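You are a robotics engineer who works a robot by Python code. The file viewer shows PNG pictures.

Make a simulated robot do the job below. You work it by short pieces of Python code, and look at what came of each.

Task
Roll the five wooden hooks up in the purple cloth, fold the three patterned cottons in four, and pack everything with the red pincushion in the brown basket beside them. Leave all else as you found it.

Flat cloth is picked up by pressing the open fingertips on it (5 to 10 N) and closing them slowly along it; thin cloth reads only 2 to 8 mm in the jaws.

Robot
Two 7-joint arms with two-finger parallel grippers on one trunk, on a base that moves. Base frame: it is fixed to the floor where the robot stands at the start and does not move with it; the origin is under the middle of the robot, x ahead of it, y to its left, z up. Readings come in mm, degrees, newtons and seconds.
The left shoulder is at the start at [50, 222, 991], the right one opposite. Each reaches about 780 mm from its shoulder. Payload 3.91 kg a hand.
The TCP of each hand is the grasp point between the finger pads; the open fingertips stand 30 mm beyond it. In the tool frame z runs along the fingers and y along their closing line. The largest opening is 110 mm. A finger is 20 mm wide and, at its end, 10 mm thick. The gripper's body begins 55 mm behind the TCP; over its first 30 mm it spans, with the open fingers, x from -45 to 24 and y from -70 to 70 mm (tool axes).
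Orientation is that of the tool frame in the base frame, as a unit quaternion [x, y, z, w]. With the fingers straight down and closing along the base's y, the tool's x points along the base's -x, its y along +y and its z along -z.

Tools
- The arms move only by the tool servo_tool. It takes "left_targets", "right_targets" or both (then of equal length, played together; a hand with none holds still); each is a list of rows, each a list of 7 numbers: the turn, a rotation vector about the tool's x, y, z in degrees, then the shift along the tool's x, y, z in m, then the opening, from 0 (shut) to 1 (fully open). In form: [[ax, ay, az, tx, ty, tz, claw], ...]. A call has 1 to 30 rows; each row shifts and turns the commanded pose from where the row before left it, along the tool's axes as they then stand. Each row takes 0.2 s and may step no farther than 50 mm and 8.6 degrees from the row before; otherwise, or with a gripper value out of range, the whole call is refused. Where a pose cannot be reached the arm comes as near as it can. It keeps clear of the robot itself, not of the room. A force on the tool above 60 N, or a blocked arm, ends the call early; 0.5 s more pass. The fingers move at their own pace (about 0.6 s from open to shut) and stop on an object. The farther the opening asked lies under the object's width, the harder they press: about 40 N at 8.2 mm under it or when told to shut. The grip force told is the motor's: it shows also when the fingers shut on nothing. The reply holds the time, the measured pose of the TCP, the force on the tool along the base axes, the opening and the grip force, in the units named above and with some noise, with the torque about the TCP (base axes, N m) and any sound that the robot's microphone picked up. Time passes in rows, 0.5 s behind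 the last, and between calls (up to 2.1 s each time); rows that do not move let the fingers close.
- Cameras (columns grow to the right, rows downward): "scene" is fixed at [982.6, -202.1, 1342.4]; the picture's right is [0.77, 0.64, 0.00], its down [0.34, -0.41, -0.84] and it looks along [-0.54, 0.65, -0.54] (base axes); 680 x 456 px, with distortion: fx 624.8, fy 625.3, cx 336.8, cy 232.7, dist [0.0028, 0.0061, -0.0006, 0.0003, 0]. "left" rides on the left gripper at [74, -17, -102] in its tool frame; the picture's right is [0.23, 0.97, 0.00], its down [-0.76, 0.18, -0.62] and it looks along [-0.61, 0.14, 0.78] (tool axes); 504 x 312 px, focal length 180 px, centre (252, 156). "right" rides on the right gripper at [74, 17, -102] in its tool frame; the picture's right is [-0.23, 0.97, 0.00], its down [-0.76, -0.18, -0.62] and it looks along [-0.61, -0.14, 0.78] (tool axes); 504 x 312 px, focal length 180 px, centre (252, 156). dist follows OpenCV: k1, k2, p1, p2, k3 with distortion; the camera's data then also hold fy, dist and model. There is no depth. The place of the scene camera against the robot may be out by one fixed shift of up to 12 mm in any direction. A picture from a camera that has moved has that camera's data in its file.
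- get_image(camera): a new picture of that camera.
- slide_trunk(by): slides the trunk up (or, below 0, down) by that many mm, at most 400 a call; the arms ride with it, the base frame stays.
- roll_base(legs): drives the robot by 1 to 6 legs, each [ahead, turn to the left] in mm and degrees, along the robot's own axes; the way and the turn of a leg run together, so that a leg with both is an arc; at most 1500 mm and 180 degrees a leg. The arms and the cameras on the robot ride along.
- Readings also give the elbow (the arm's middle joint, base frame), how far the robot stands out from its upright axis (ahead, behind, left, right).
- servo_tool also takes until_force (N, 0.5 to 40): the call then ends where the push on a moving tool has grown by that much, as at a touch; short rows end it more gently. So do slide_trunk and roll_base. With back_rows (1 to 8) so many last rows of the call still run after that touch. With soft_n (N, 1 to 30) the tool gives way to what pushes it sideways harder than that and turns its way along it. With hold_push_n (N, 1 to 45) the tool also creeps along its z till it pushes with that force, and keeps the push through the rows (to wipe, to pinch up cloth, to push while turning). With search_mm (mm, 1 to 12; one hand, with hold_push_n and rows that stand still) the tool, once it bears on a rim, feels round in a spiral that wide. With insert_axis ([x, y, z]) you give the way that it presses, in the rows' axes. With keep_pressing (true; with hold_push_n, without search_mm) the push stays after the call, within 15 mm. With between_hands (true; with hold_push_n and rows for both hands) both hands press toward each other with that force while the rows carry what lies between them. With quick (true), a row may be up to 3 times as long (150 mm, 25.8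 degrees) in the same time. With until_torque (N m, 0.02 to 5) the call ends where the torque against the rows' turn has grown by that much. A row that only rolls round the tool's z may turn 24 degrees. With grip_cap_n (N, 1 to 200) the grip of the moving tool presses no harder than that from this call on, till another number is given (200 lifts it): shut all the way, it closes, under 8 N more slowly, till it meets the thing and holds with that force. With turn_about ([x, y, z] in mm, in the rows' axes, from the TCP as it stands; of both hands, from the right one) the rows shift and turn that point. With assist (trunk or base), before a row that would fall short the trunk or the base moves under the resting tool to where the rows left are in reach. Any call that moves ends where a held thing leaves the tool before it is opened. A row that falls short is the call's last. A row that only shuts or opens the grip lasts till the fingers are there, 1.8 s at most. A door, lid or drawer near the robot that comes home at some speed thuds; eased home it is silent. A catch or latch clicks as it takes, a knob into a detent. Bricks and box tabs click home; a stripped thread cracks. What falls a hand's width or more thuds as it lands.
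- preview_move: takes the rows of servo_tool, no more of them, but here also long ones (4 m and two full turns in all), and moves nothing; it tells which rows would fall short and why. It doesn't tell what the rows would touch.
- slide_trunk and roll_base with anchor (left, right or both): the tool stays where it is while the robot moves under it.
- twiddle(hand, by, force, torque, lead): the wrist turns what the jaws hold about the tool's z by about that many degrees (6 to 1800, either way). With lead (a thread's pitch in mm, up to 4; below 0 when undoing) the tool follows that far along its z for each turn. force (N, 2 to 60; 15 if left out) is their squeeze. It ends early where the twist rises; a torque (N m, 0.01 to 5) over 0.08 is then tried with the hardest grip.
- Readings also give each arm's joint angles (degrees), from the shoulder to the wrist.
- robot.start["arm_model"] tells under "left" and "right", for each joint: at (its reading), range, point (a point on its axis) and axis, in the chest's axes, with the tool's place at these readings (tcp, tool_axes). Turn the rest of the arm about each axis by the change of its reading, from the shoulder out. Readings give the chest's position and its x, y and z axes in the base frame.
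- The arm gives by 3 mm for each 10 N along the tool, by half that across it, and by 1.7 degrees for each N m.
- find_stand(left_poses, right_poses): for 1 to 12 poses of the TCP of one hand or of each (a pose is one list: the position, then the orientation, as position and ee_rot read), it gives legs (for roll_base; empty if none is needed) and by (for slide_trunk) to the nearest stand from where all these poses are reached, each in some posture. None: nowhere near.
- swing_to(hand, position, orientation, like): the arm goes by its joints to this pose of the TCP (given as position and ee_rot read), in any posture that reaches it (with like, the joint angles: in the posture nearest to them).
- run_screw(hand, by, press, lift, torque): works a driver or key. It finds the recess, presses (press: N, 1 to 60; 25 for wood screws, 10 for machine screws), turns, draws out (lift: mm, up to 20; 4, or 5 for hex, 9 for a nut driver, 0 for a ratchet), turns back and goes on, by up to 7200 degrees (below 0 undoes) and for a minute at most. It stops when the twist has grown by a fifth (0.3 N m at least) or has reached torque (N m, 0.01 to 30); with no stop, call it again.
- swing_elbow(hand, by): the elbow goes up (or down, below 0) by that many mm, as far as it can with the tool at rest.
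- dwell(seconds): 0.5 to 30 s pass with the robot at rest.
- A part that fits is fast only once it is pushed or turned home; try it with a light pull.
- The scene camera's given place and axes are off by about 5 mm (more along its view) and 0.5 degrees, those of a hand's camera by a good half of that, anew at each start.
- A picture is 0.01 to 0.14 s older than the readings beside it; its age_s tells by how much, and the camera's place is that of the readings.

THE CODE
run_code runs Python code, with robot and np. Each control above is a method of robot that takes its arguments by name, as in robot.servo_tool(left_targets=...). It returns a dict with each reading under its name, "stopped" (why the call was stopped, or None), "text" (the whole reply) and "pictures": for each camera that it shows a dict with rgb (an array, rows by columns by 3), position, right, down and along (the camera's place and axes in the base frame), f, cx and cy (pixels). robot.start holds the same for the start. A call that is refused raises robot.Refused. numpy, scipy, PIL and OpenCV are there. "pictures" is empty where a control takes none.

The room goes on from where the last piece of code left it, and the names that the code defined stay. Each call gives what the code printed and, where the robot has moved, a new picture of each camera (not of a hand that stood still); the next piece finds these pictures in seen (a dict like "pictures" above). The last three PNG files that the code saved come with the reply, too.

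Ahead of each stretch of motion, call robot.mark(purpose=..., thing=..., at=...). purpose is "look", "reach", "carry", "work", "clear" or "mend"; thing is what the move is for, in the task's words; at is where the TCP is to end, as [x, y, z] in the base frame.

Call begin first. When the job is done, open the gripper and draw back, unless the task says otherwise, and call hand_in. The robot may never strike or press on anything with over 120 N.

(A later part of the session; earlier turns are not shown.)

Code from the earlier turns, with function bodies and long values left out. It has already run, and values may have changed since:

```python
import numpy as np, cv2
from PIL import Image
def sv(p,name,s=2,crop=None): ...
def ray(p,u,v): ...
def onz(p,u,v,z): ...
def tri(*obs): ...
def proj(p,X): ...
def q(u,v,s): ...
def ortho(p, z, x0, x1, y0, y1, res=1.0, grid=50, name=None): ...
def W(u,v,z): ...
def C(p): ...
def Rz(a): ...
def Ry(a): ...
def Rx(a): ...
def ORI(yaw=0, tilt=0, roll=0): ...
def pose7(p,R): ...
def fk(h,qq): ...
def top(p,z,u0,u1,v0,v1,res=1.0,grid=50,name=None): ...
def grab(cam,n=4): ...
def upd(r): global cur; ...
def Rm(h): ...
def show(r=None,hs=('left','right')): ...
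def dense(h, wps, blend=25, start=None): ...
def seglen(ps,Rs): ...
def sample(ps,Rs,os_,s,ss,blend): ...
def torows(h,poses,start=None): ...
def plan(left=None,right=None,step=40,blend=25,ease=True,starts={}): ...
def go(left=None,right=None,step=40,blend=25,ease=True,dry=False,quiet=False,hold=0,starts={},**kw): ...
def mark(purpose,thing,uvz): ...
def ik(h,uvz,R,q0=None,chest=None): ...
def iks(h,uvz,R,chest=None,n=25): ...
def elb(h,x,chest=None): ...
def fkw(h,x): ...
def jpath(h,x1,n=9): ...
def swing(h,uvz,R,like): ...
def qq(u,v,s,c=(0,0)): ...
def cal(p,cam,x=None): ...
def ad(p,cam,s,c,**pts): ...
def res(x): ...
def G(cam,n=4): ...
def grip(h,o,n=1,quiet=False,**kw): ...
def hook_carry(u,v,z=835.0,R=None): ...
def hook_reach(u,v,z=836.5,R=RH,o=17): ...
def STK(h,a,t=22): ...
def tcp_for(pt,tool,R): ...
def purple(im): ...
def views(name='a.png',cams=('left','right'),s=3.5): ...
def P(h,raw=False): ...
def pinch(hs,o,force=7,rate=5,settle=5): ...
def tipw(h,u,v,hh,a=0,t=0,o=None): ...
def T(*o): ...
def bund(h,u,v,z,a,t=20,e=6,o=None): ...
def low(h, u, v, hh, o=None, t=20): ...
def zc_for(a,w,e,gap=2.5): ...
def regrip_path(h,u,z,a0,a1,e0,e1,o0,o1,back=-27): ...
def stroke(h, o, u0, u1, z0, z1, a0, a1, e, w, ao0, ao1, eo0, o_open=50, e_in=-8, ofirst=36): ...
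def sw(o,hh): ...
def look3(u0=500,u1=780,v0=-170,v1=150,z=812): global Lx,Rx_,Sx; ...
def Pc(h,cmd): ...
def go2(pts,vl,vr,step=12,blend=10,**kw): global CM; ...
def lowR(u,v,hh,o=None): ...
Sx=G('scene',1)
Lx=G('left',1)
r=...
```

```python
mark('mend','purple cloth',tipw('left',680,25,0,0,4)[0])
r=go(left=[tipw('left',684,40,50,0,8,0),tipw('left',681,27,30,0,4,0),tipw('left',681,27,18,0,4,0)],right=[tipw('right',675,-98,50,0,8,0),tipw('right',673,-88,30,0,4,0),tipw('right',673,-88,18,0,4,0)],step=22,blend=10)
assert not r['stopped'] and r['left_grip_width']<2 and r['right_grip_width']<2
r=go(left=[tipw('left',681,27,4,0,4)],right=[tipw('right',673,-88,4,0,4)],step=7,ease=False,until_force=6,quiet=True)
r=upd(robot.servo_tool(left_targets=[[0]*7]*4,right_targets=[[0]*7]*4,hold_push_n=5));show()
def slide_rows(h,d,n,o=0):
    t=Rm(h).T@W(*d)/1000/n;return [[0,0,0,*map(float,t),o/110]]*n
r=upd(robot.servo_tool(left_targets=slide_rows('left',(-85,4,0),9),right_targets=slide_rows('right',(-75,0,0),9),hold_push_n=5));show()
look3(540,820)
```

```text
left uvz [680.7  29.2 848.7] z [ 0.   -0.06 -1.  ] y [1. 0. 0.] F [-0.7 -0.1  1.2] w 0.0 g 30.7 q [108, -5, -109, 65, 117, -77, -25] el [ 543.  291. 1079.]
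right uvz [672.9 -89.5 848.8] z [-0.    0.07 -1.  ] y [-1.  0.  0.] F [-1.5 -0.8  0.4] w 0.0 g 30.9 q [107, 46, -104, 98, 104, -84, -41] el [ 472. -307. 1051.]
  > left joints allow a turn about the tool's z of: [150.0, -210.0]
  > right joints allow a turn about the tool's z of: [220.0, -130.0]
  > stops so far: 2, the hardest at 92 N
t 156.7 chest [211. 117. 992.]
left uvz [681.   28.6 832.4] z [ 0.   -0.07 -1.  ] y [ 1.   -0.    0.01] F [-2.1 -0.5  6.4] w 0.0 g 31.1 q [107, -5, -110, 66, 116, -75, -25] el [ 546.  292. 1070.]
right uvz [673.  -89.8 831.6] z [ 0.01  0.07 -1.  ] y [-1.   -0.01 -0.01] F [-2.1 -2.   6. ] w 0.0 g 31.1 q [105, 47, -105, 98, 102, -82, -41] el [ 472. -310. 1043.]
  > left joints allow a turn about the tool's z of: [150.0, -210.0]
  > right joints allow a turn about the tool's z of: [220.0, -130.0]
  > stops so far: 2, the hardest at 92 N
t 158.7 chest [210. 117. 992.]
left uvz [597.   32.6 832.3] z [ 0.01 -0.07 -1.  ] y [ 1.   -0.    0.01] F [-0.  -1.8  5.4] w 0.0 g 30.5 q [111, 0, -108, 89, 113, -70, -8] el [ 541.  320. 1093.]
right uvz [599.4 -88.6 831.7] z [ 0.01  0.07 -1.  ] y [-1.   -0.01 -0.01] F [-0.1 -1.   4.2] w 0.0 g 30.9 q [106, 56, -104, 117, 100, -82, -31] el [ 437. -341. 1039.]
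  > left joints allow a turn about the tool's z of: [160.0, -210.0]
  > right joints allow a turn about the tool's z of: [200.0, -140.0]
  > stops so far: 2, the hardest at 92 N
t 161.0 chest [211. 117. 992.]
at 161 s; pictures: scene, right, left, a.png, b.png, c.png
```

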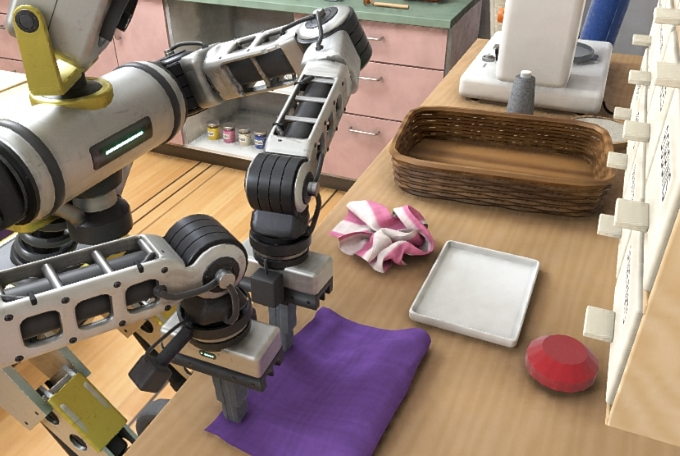

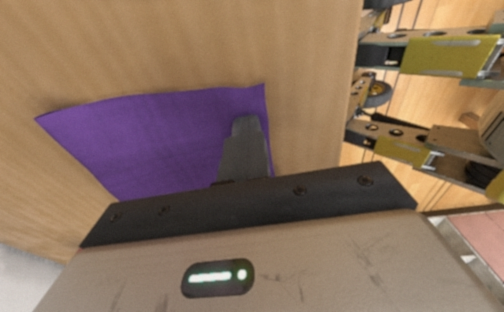

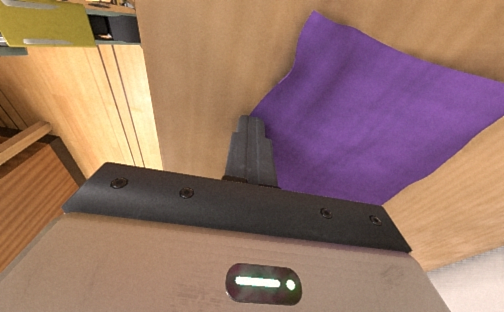

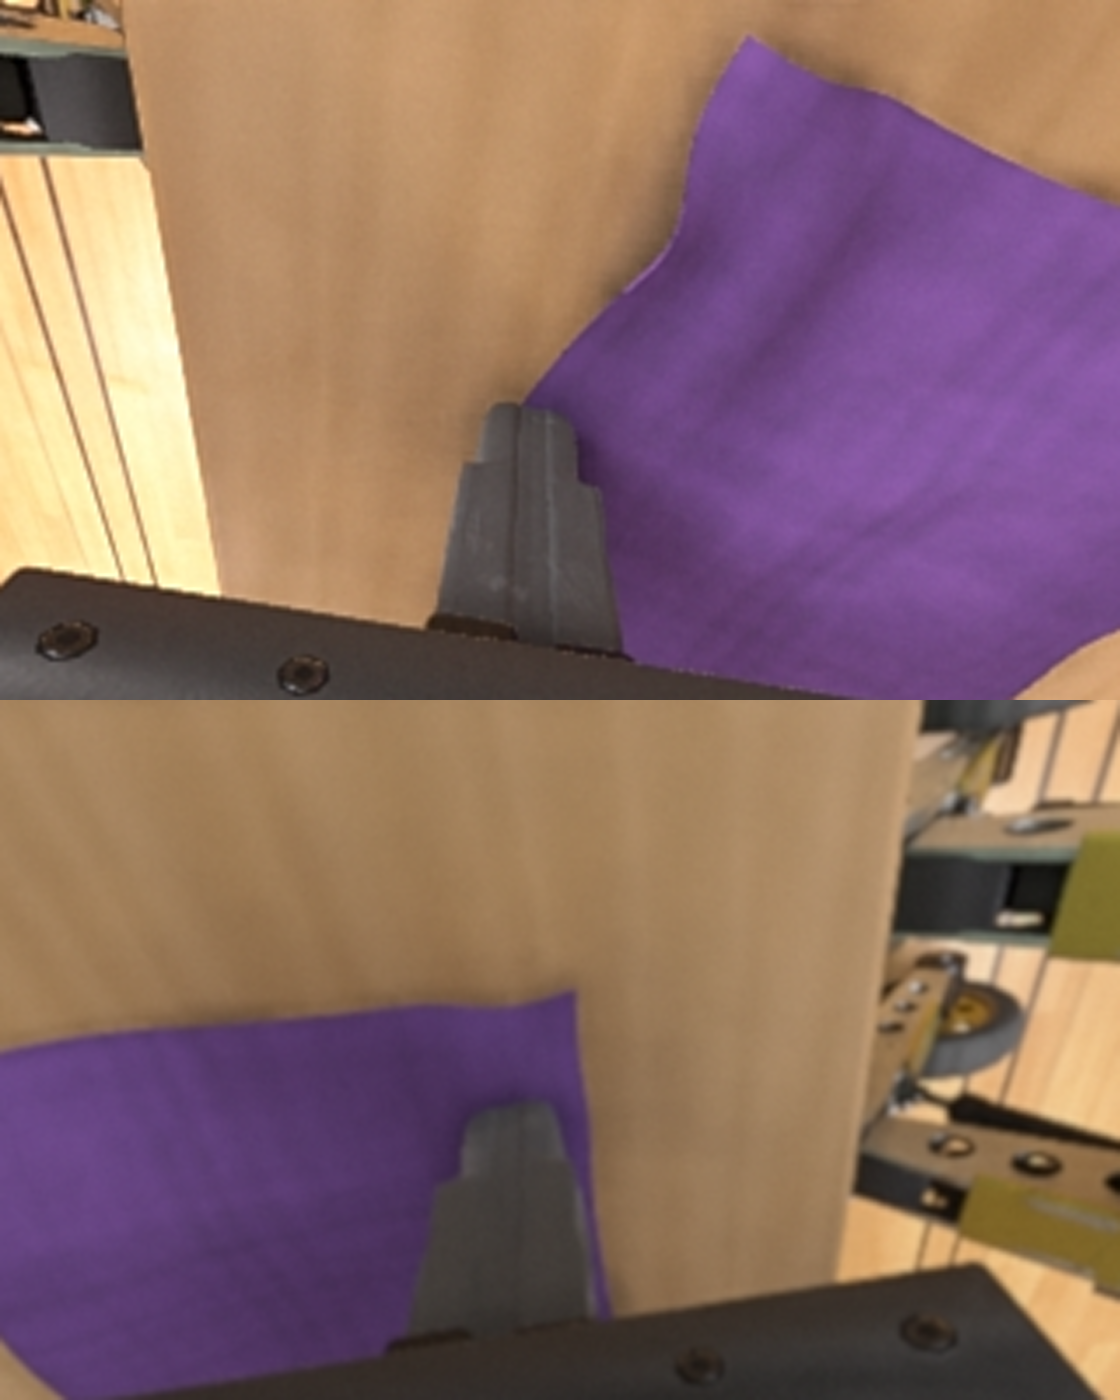

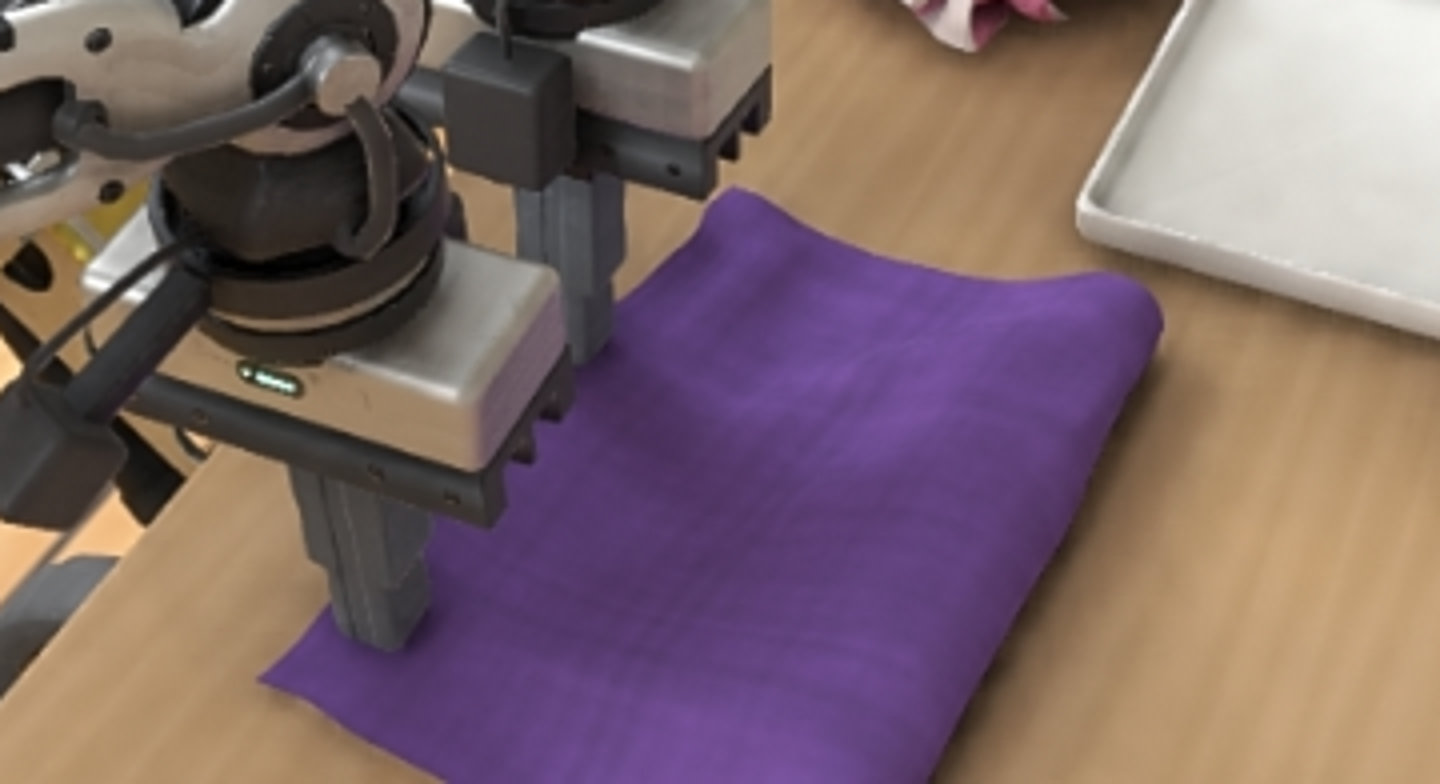

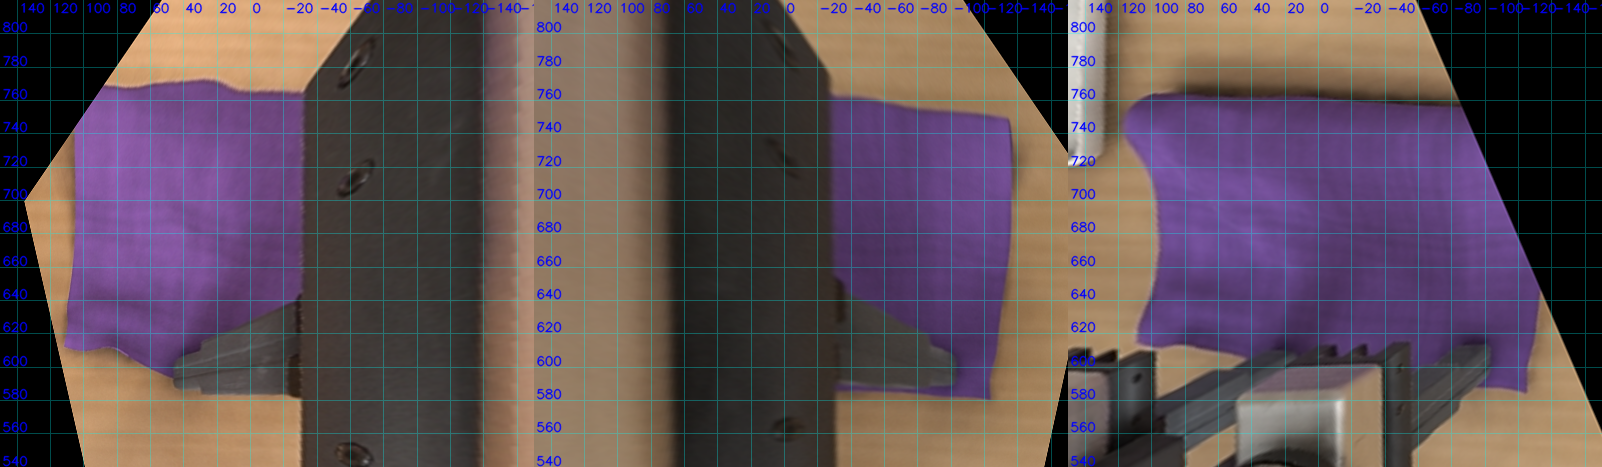

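```python
mark('mend','purple cloth',tipw('left',538,33,0,0,4)[0])
r=upd(robot.servo_tool(left_targets=slide_rows('left',(-60,0,0),7),right_targets=slide_rows('right',(-57,0,0),7),hold_push_n=5));show()
r=go(left=[tipw('left',540,34,25,0,4,10),tipw('left',640,110,85,0,20,62)],right=[tipw('right',545,-89,25,0,4,10),tipw('right',650,-130,75,0,20,70)],step=35,blend=12)
look3(500,800)
```

```text
left uvz [536.6  32.5 832.2] z [ 0.   -0.07 -1.  ] y [ 1. -0.  0.] F [ 1.2 -1.7  4. ] w 0.0 g 30.9 q [114, 1, -106, 101, 111, -67, 4] el [ 536.  322. 1106.]
right uvz [542.5 -88.5 831.7] z [ 0.01  0.07 -1.  ] y [-1.   -0.01 -0.01] F [ 0.5 -0.2  4.7] w 0.0 g 30.7 q [107, 62, -103, 130, 99, -83, -23] el [ 411. -359. 1034.]
  > left joints allow a turn about the tool's z of: [180.0, -200.0]
  > right joints allow a turn about the tool's z of: [190.0, -150.0]
  > stops so far: 2, the hardest at 92 N
t 163.0 chest [211. 117. 992.]
left uvz [639.9 120.7 912.7] z [-0.01 -0.34 -0.94] y [ 1.    0.   -0.01] F [-0.7 -2.1  1.2] w 61.9 g 0.0 q [111, 25, -98, 96, 117, -71, -22] el [ 522.  448. 1089.]
right uvz [ 649.1 -141.1  902.5] z [-0.01  0.35 -0.94] y [-1.    0.    0.01] F [-1.8  0.1 -0.4] w 70.0 g 0.1 q [106, 62, -94, 98, 115, -87, -53] el [ 410. -360. 1034.]
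  > left joints allow a turn about the tool's z of: [150.0, -220.0]
  > right joints allow a turn about the tool's z of: [230.0, -120.0]
  > stops so far: 2, the hardest at 92 N
t 164.8 chest [211. 117. 992.]
at 165 s; pictures: scene, right, left, a.png, b.png, c.png
```

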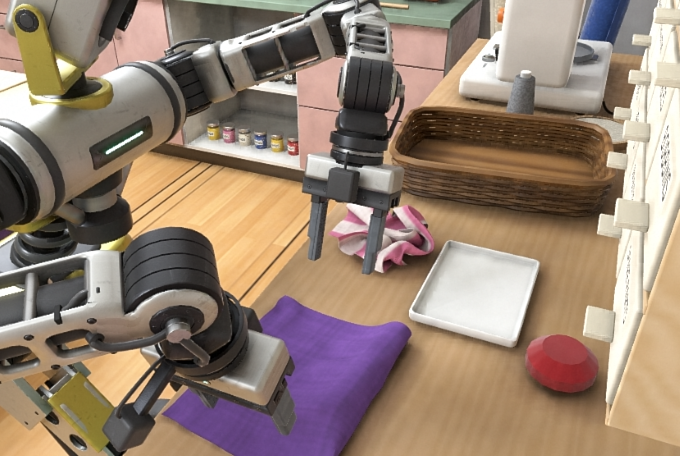

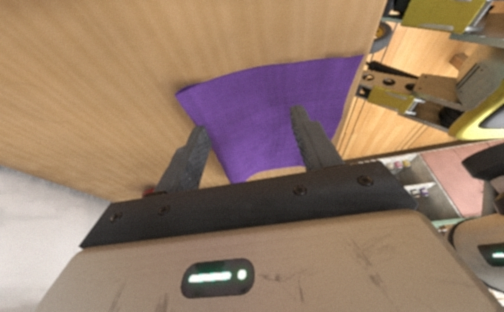

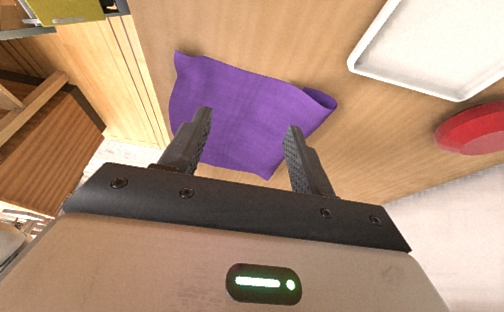

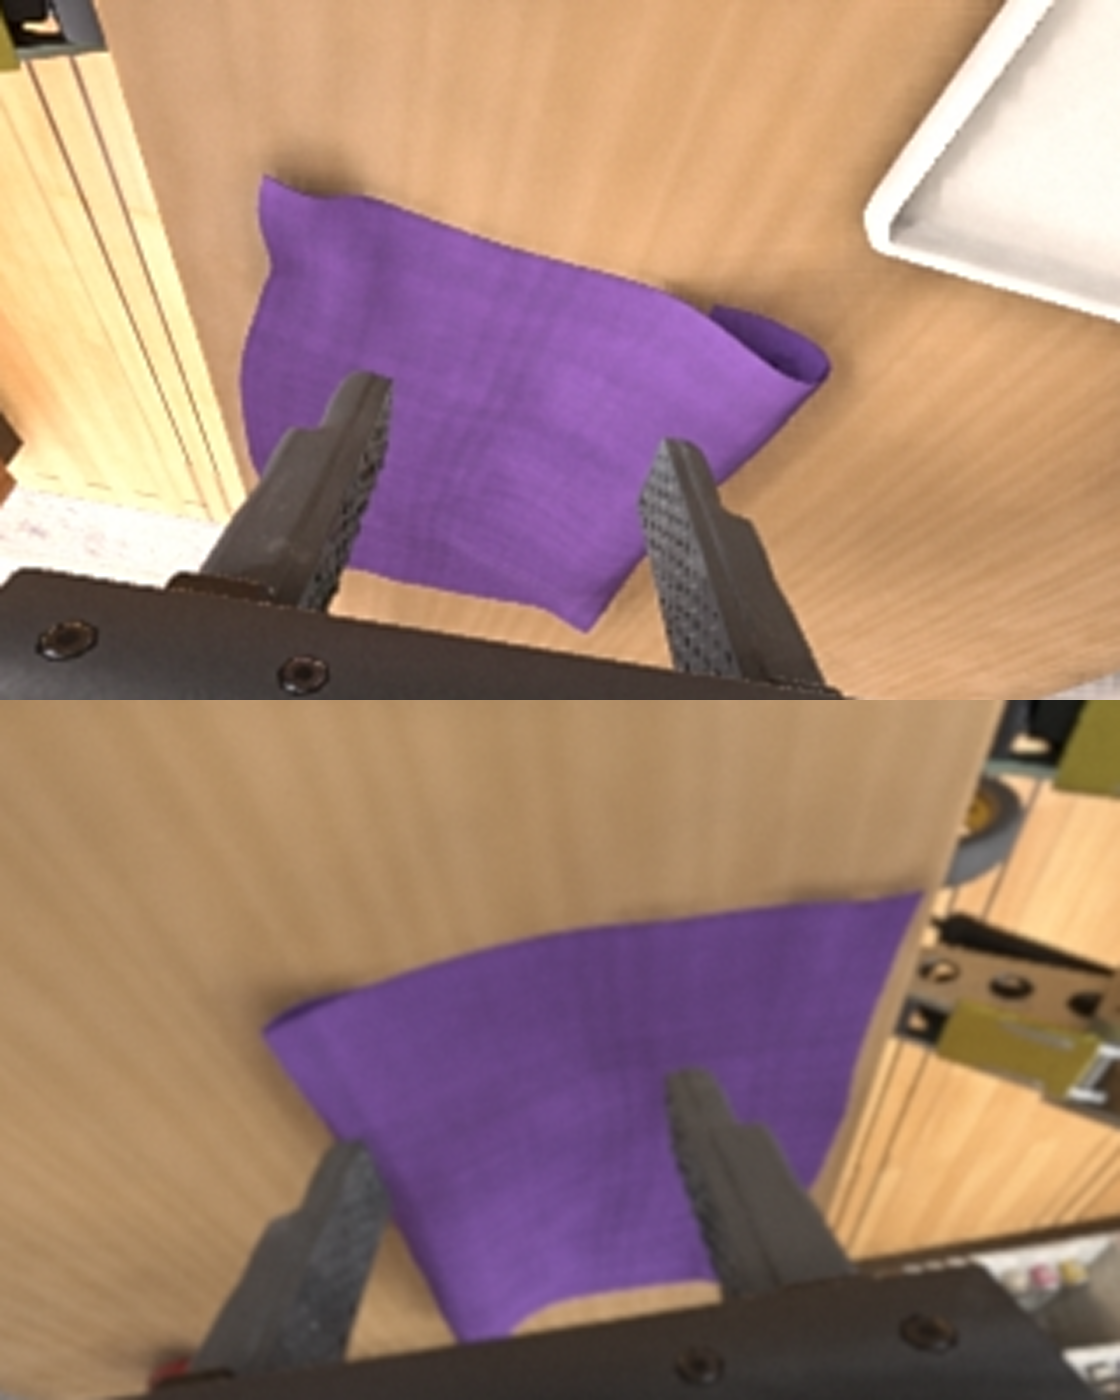

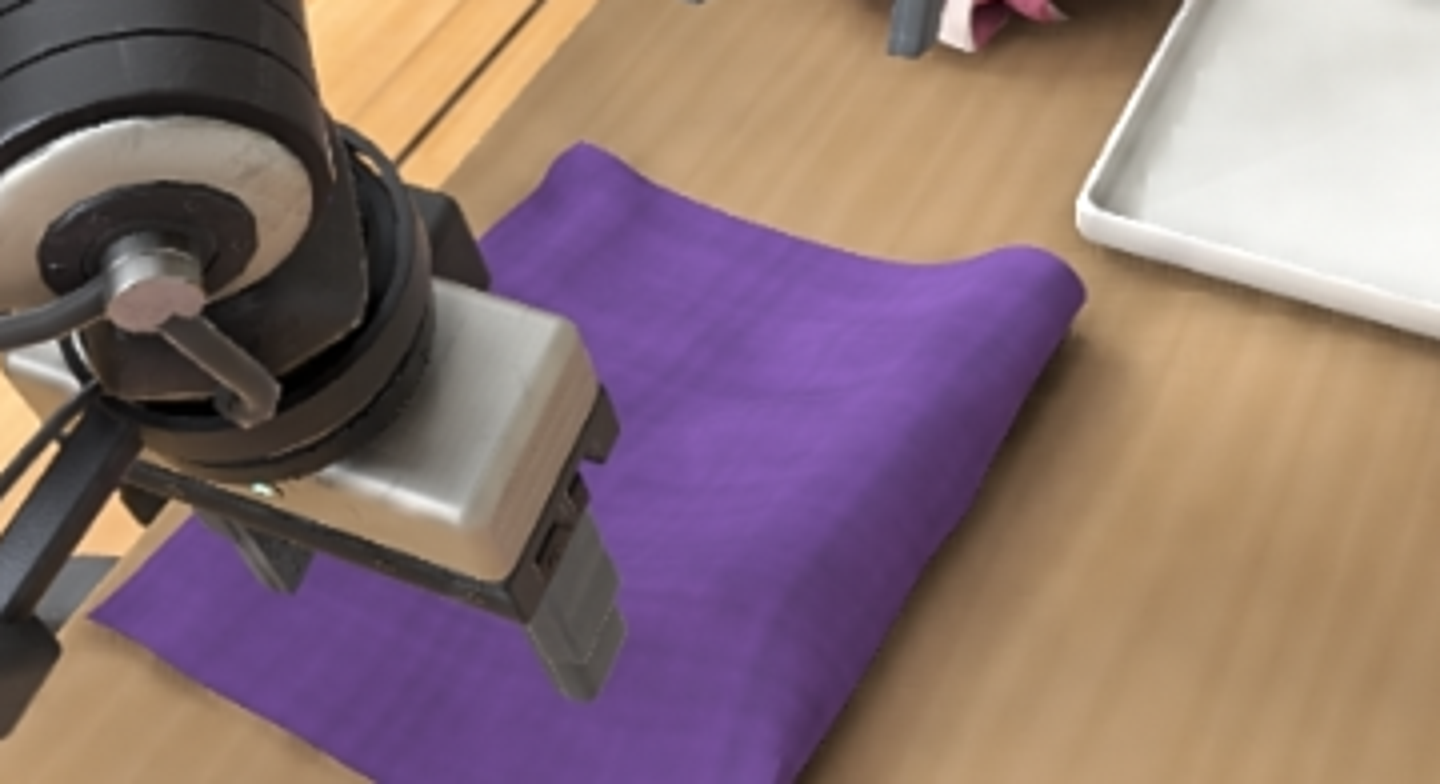

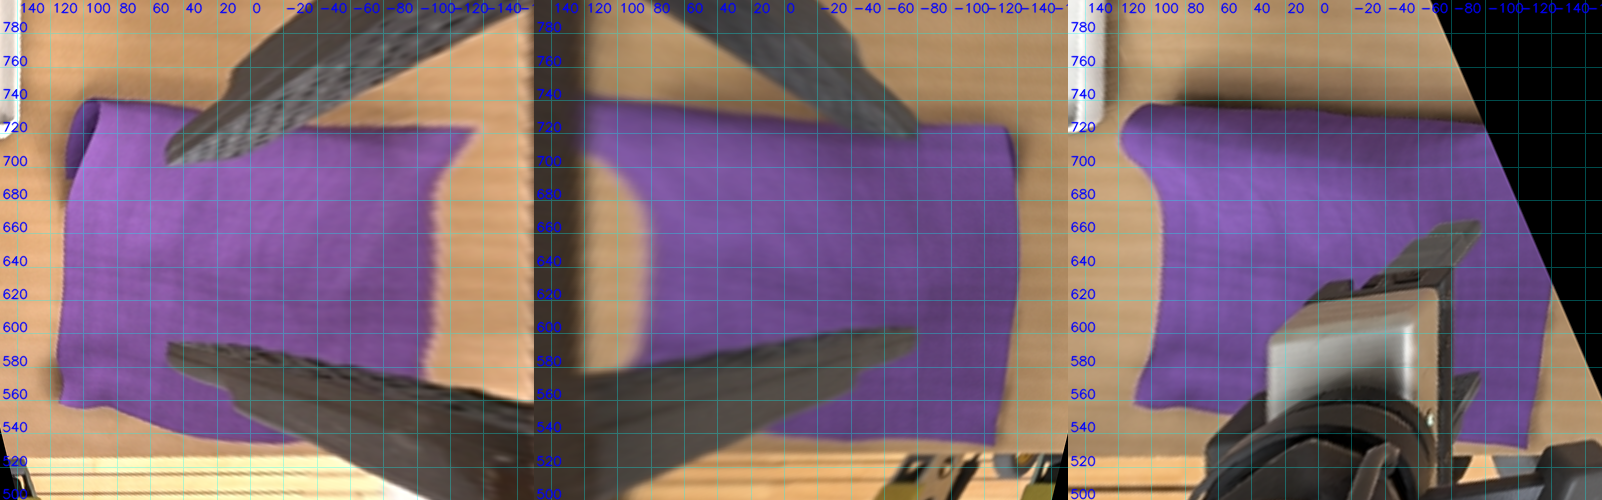

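```python
print(P('left'),P('right'))
import inspect
look3(500,850,-200,200,805)
```

```text
[578.2 299.5 912.7] [662.3  51.4 902.5]
at 165 s; pictures: a.png, b.png
```

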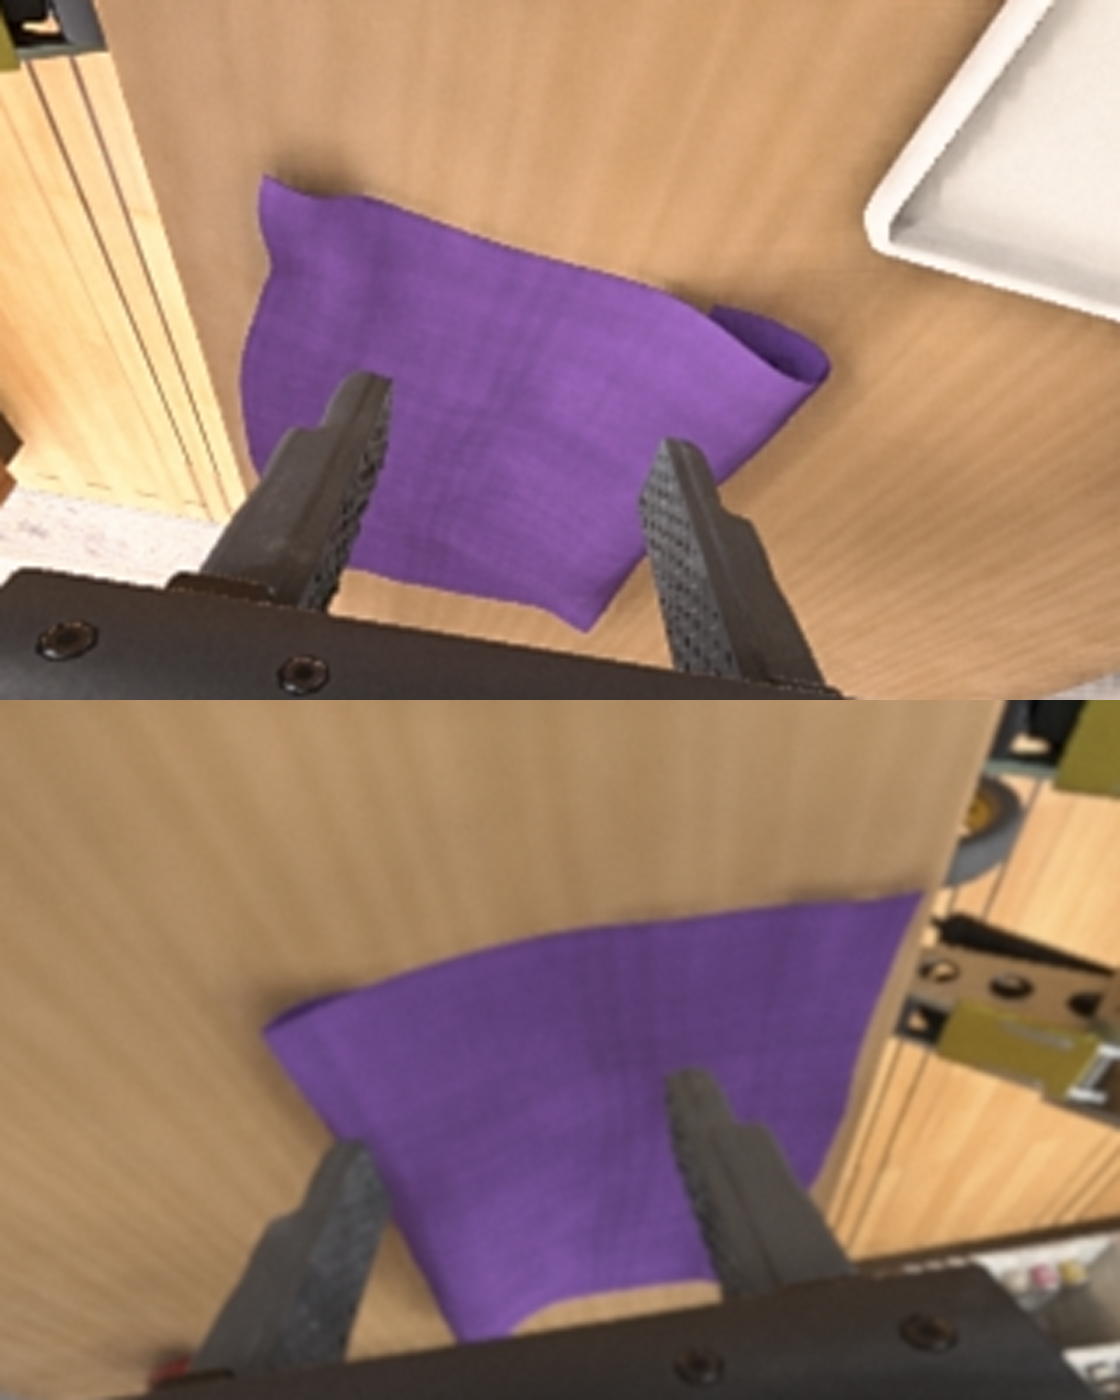

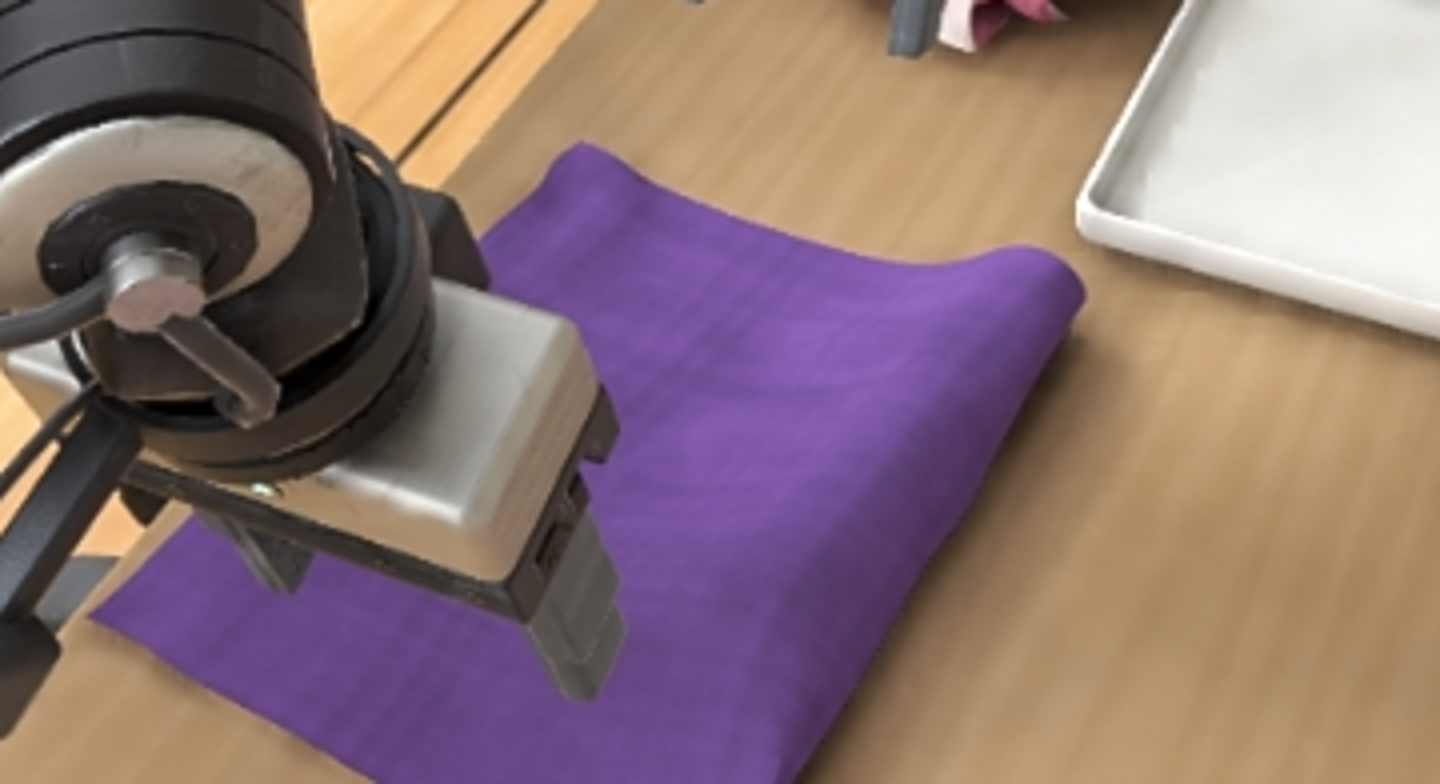

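View c.png

```text
The path c.png is not an absolute path, it should start with `/`. Maybe you meant /c.png?
```

```python
sv(Sx,'a.png',2,(0,0,680,456))
import os;print(os.getcwd())
```

```text
/workdir/runs/start0
at 165 s; pictures: a.png
```

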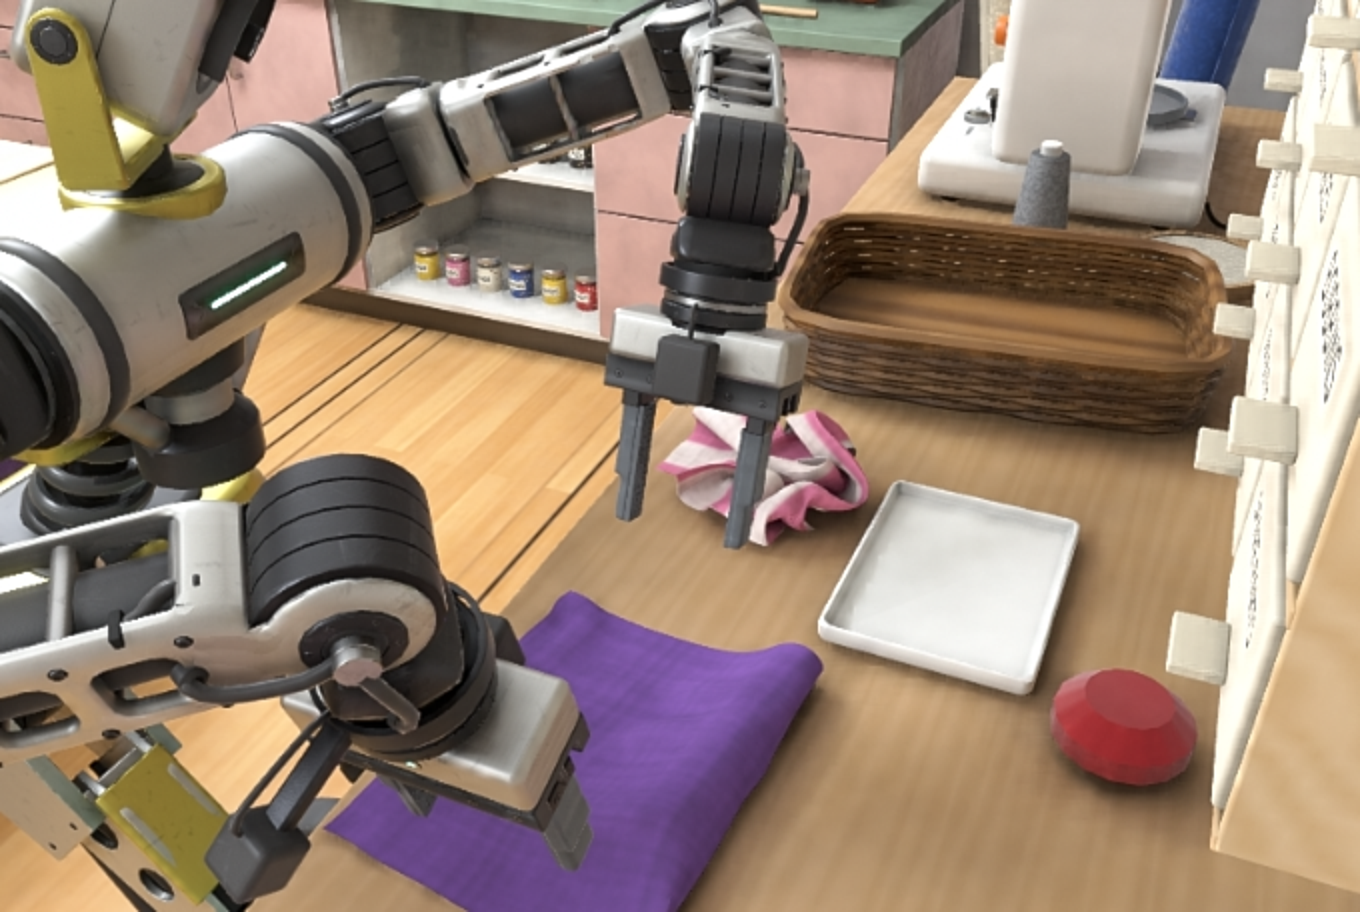

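View /workdir/runs/start0/c.png

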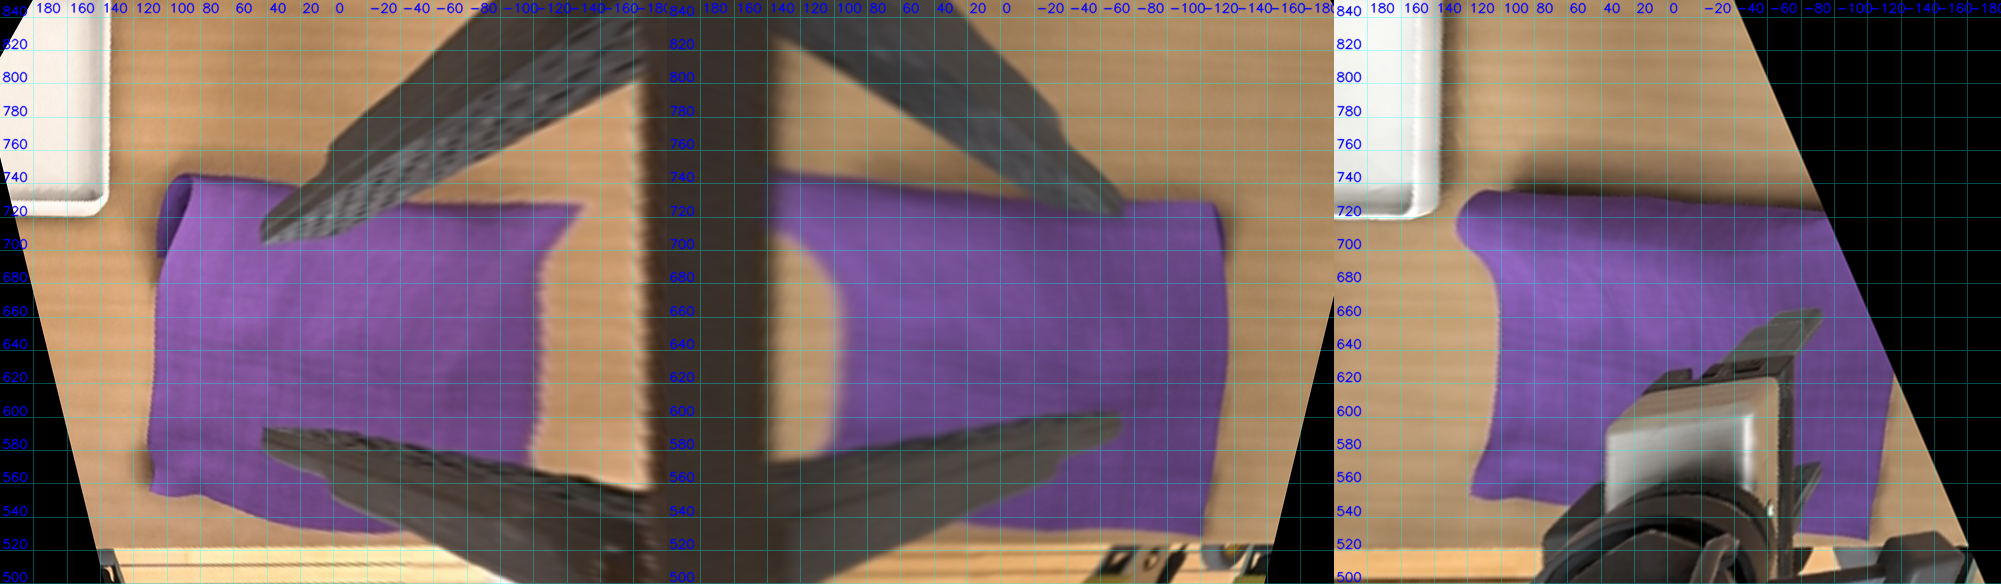

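```python
Lx=G('left',8);Rx_=G('right',8);Sx=G('scene',8)
outs=[]
for x in (Lx,Rx_,Sx):
    t=top(x,812,520,780,-150,140,0.5,0)
    m=purple(t)
    g=cv2.GaussianBlur(t.astype(np.float32).sum(2),(0,0),2)
    lo,hi=np.percentile(g[m>0],[2,99.5])
    e=(np.clip((g-lo)/(hi-lo),0,1)*255).astype(np.uint8);e[m==0]=0
    e=cv2.cvtColor(e,cv2.COLOR_GRAY2RGB)
    for uu in range(540,780,20):
        r=int((780-uu)/.5);cv2.line(e,(0,r),(12,r),(255,255,0),1);cv2.putText(e,str(uu),(14,r+4),0,.4,(255,255,0),1)
    for vv in range(-140,140,20):
        c=int((140-vv)/.5);cv2.putText(e,str(vv),(c-8,12),0,.35,(255,255,0),1)
    outs.append(e)
Image.fromarray(np.hstack(outs)).save('c.png')
print(robot.start['arm_model']['right'])
```

```text
{'at': [128.31, -0.34, -96.16, 68.37, -52.01, 98.41, -110.54], 'range': [[-66.0, 170.0], [-23.0, 147.0], [-147.0, 147.0], [2.0, 144.0], [-164.0, 164.0], [-115.0, 115.0], [-172.0, 172.0]], 'point': [[50.0, -157.8, 0.0], [50.0, -222.2, 0.0], [120.1, -221.7, 55.3], [284.8, -200.6, 182.7], [330.8, -122.4, 208.4], [398.8, 59.0, 237.2], [398.7, 59.0, 182.2]], 'axis': [[0.0, -1.0, 0.0], [0.6199, 0.0, -0.7847], [0.7847, 0.006, 0.6199], [-0.6168, 0.1073, 0.7797], [0.3468, 0.9264, 0.1468], [-0.9366, 0.3505, 0.0003], [-0.0001, 0.0006, -1.0]], 'slides': [False, False, False, False, False, False, False], 'tcp': [398.7, 59.1, 47.2], 'tool_axes': [[-1.0, -0.0003, 0.0001], [-0.0003, 1.0, 0.0006], [-0.0001, 0.0006, -1.0]]}
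at 165 s; pictures: c.png
```

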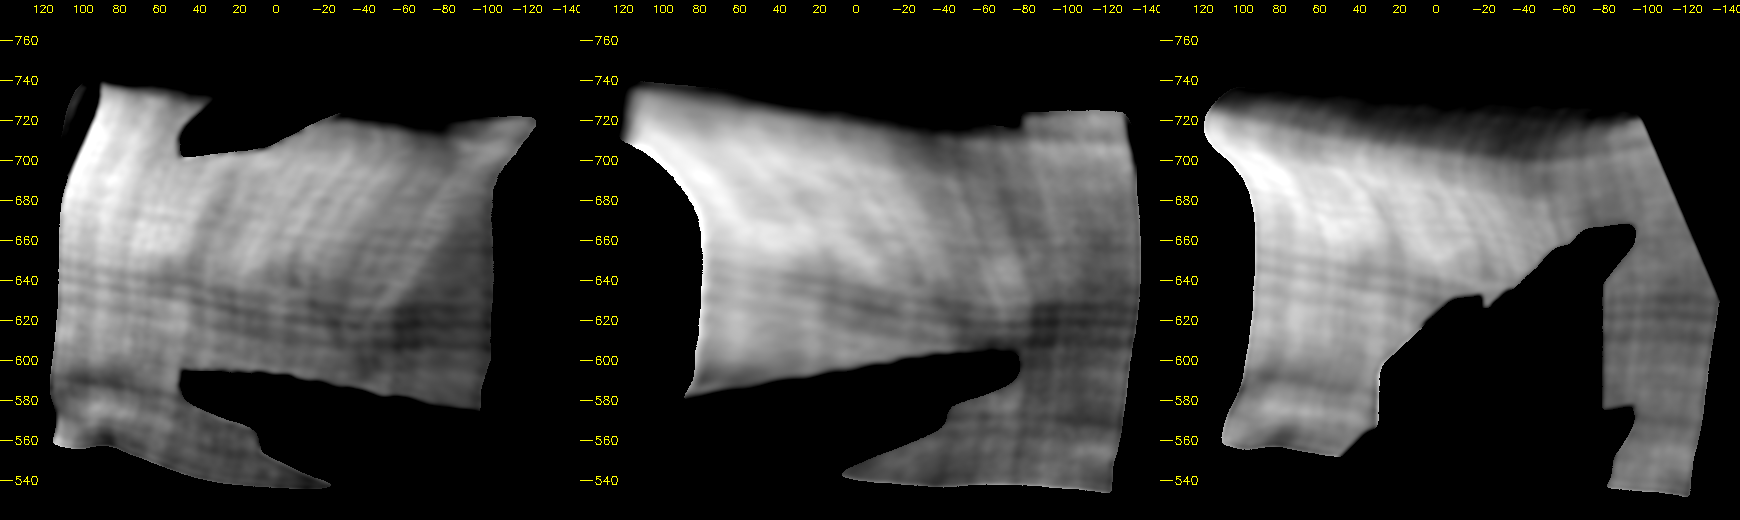

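```python
Lx=G('left',16);Rx_=G('right',16);Sx=G('scene',16)
def hp(t,m,s1=1.0,s2=5):
    g=np.log(t.astype(np.float32).sum(2)+10);m=m.astype(np.float32)
    a=cv2.GaussianBlur(g*m,(0,0),s1)/(cv2.GaussianBlur(m,(0,0),s1)+1e-3);b=cv2.GaussianBlur(g*m,(0,0),s2)/(cv2.GaussianBlur(m,(0,0),s2)+1e-3)
    return (a-b)*m
zs=np.arange(796,836,1.0);vol=[]
for z in zs:
    ts=[top(x,z,520,760,-150,140,1.0,0) for x in (Lx,Rx_,Sx)]
    ms=[cv2.erode((purple(t)>0).astype(np.uint8),np.ones((5,5),np.uint8)) for t in ts]
    hs=[hp(t,m) for t,m in zip(ts,ms)]
    sc=0;wt=0
    for i,j in ((0,1),(0,2),(1,2)):
        m=(ms[i]*ms[j]).astype(np.float32);B=lambda x:cv2.GaussianBlur(x*m,(0,0),9)
        w=B(np.ones_like(m));n=B(hs[i]*hs[j])/np.sqrt(B(hs[i]**2)*B(hs[j]**2)+1e-12)
        sc=sc+n*w;wt=wt+w
    vol.append(sc/(wt+.3))
vol=np.array(vol);best=zs[vol.argmax(0)];conf=vol.max(0)
np.set_printoptions(linewidth=200)
print('    ',np.arange(100,-130,-20))
for uu in range(730,550,-10):
    print(uu,' '.join('%3d%s'%(best[760-uu,140-vv]-800,'*' if conf[760-uu,140-vv]>.35 else ' ') for vv in range(100,-130,-20)))
e=cv2.applyColorMap(((best-796)/40*255).astype(np.uint8),cv2.COLORMAP_JET)[...,::-1]*(np.clip(conf*2,0,1)[...,None])
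Image.fromarray(cv2.resize(e.astype(np.uint8),None,fx=3,fy=3)).save('c.png')
```

```text
[ 100   80   60   40   20    0  -20  -40  -60  -80 -100 -120]
730  25   15   15*  15*   6*   6*   7    7    6    6    4   12 
720  25*  25   25*  16*  27*   6*  26   27*  27*   5*   4   12 
710  25   25   25*  27   27    7   26*  27*  27*  24*   3    6 
700  -1*  18   25   22*  23*  27   26*  27*  26*  24*  17*   6 
690  -1   10   35   22   22*  27*  26*  27*  25*  24*  18*  -3 
680   2    3   35   11   11    4   24*  26   24*  23*  18    2 
670   2*   3*   2    6   11   11    6    5    3   22*   2    2 
660   2*   2*   3*   2*   2   10    6*   5    4   21    2*   1*
650   2*   2*   2*   2*   2*   4*   5*   5*   9   -2    1*   1*
640   2*   2*   2*   2*   2*   3*   4*   4*   8    0    1*   1*
630   2*   2*   2*   2*   2*   2*   4*   3*   3*   1*   1*   1*
620   2*   2*   2*   2*   2*   2*   3*   3*   2*   1*   1*   2*
610   2*   2*   1*   2*   2*   2*   3*   3*   2*   2*   2*   2*
600   2*   2*   1*   1*   2*   2*   3    4    2*   2*   2*   2*
590   4*   3*   2*   1*   1    1    0    4    2    2*   1*   2*
580   8*   6*   4*   3    1   22   31    0    2    1*   1*   2*
570   9*   7*   4*   3*  28   -4   -4   -2    2    1*   7*  15*
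560   9*   6*   4*   4   -4    1   -4    1   -3    1    7*  15*
at 165 s; pictures: c.png
```

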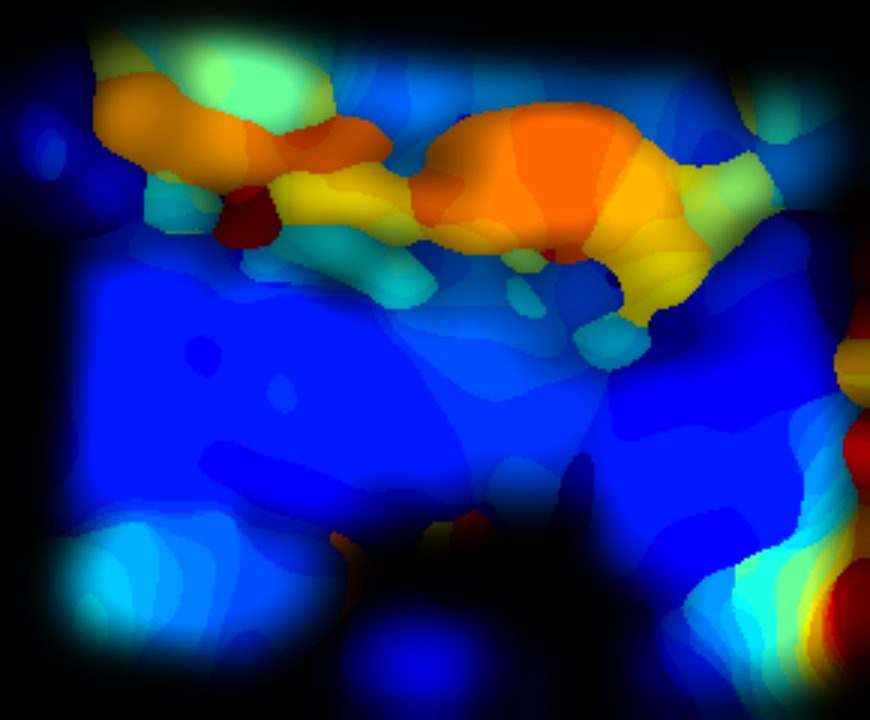

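```python
mark('reach','the hooks in the purple cloth',lowR(693,-8,4)[0])
LS=STK('left',0,20)
r=go(left=[((635,165,915),LS,62),((630,195,915),LS,62)],right=[lowR(685,-60,62,92),lowR(693,-8,36,92)],step=35)
assert not r['stopped'] and r['right_grip_width']>88
r=go(right=[lowR(693,-8,4,92)],step=8,until_force=7)
look3(560,780,-150,140,815)
```

```text
left uvz [629.5 195.3 915.4] z [ 0.01 -0.35 -0.94] y [1.   0.   0.01] F [-0.3 -1.6  0.2] w 61.9 g 0.0 q [112, 40, -99, 105, 117, -73, -27] el [ 487.  513. 1082.]
right uvz [693.6 -12.  866.1] z [-0.    0.1  -0.99] y [-1.  0.  0.] F [-0.6 -1.   0.1] w 92.1 g 0.0 q [106, 33, -101, 89, 107, -84, -36] el [ 510. -254. 1060.]
  > left joints allow a turn about the tool's z of: [150.0, -230.0]
  > right joints allow a turn about the tool's z of: [220.0, -130.0]
  > stops so far: 2, the hardest at 92 N
t 166.5 chest [211. 117. 993.]
right uvz [694.2 -11.1 834.9] z [-0.    0.1  -0.99] y [-1.  0.  0.] F [-2.1 -1.   0. ] w 92.1 g 0.1 q [102, 34, -102, 90, 104, -80, -35] el [ 514. -254. 1044.]
  > right joints allow a turn about the tool's z of: [220.0, -130.0]
  > stops so far: 2, the hardest at 92 N
t 168.1 chest [211. 117. 993.]
at 168 s; pictures: scene, right, left, a.png, b.png, c.png
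```

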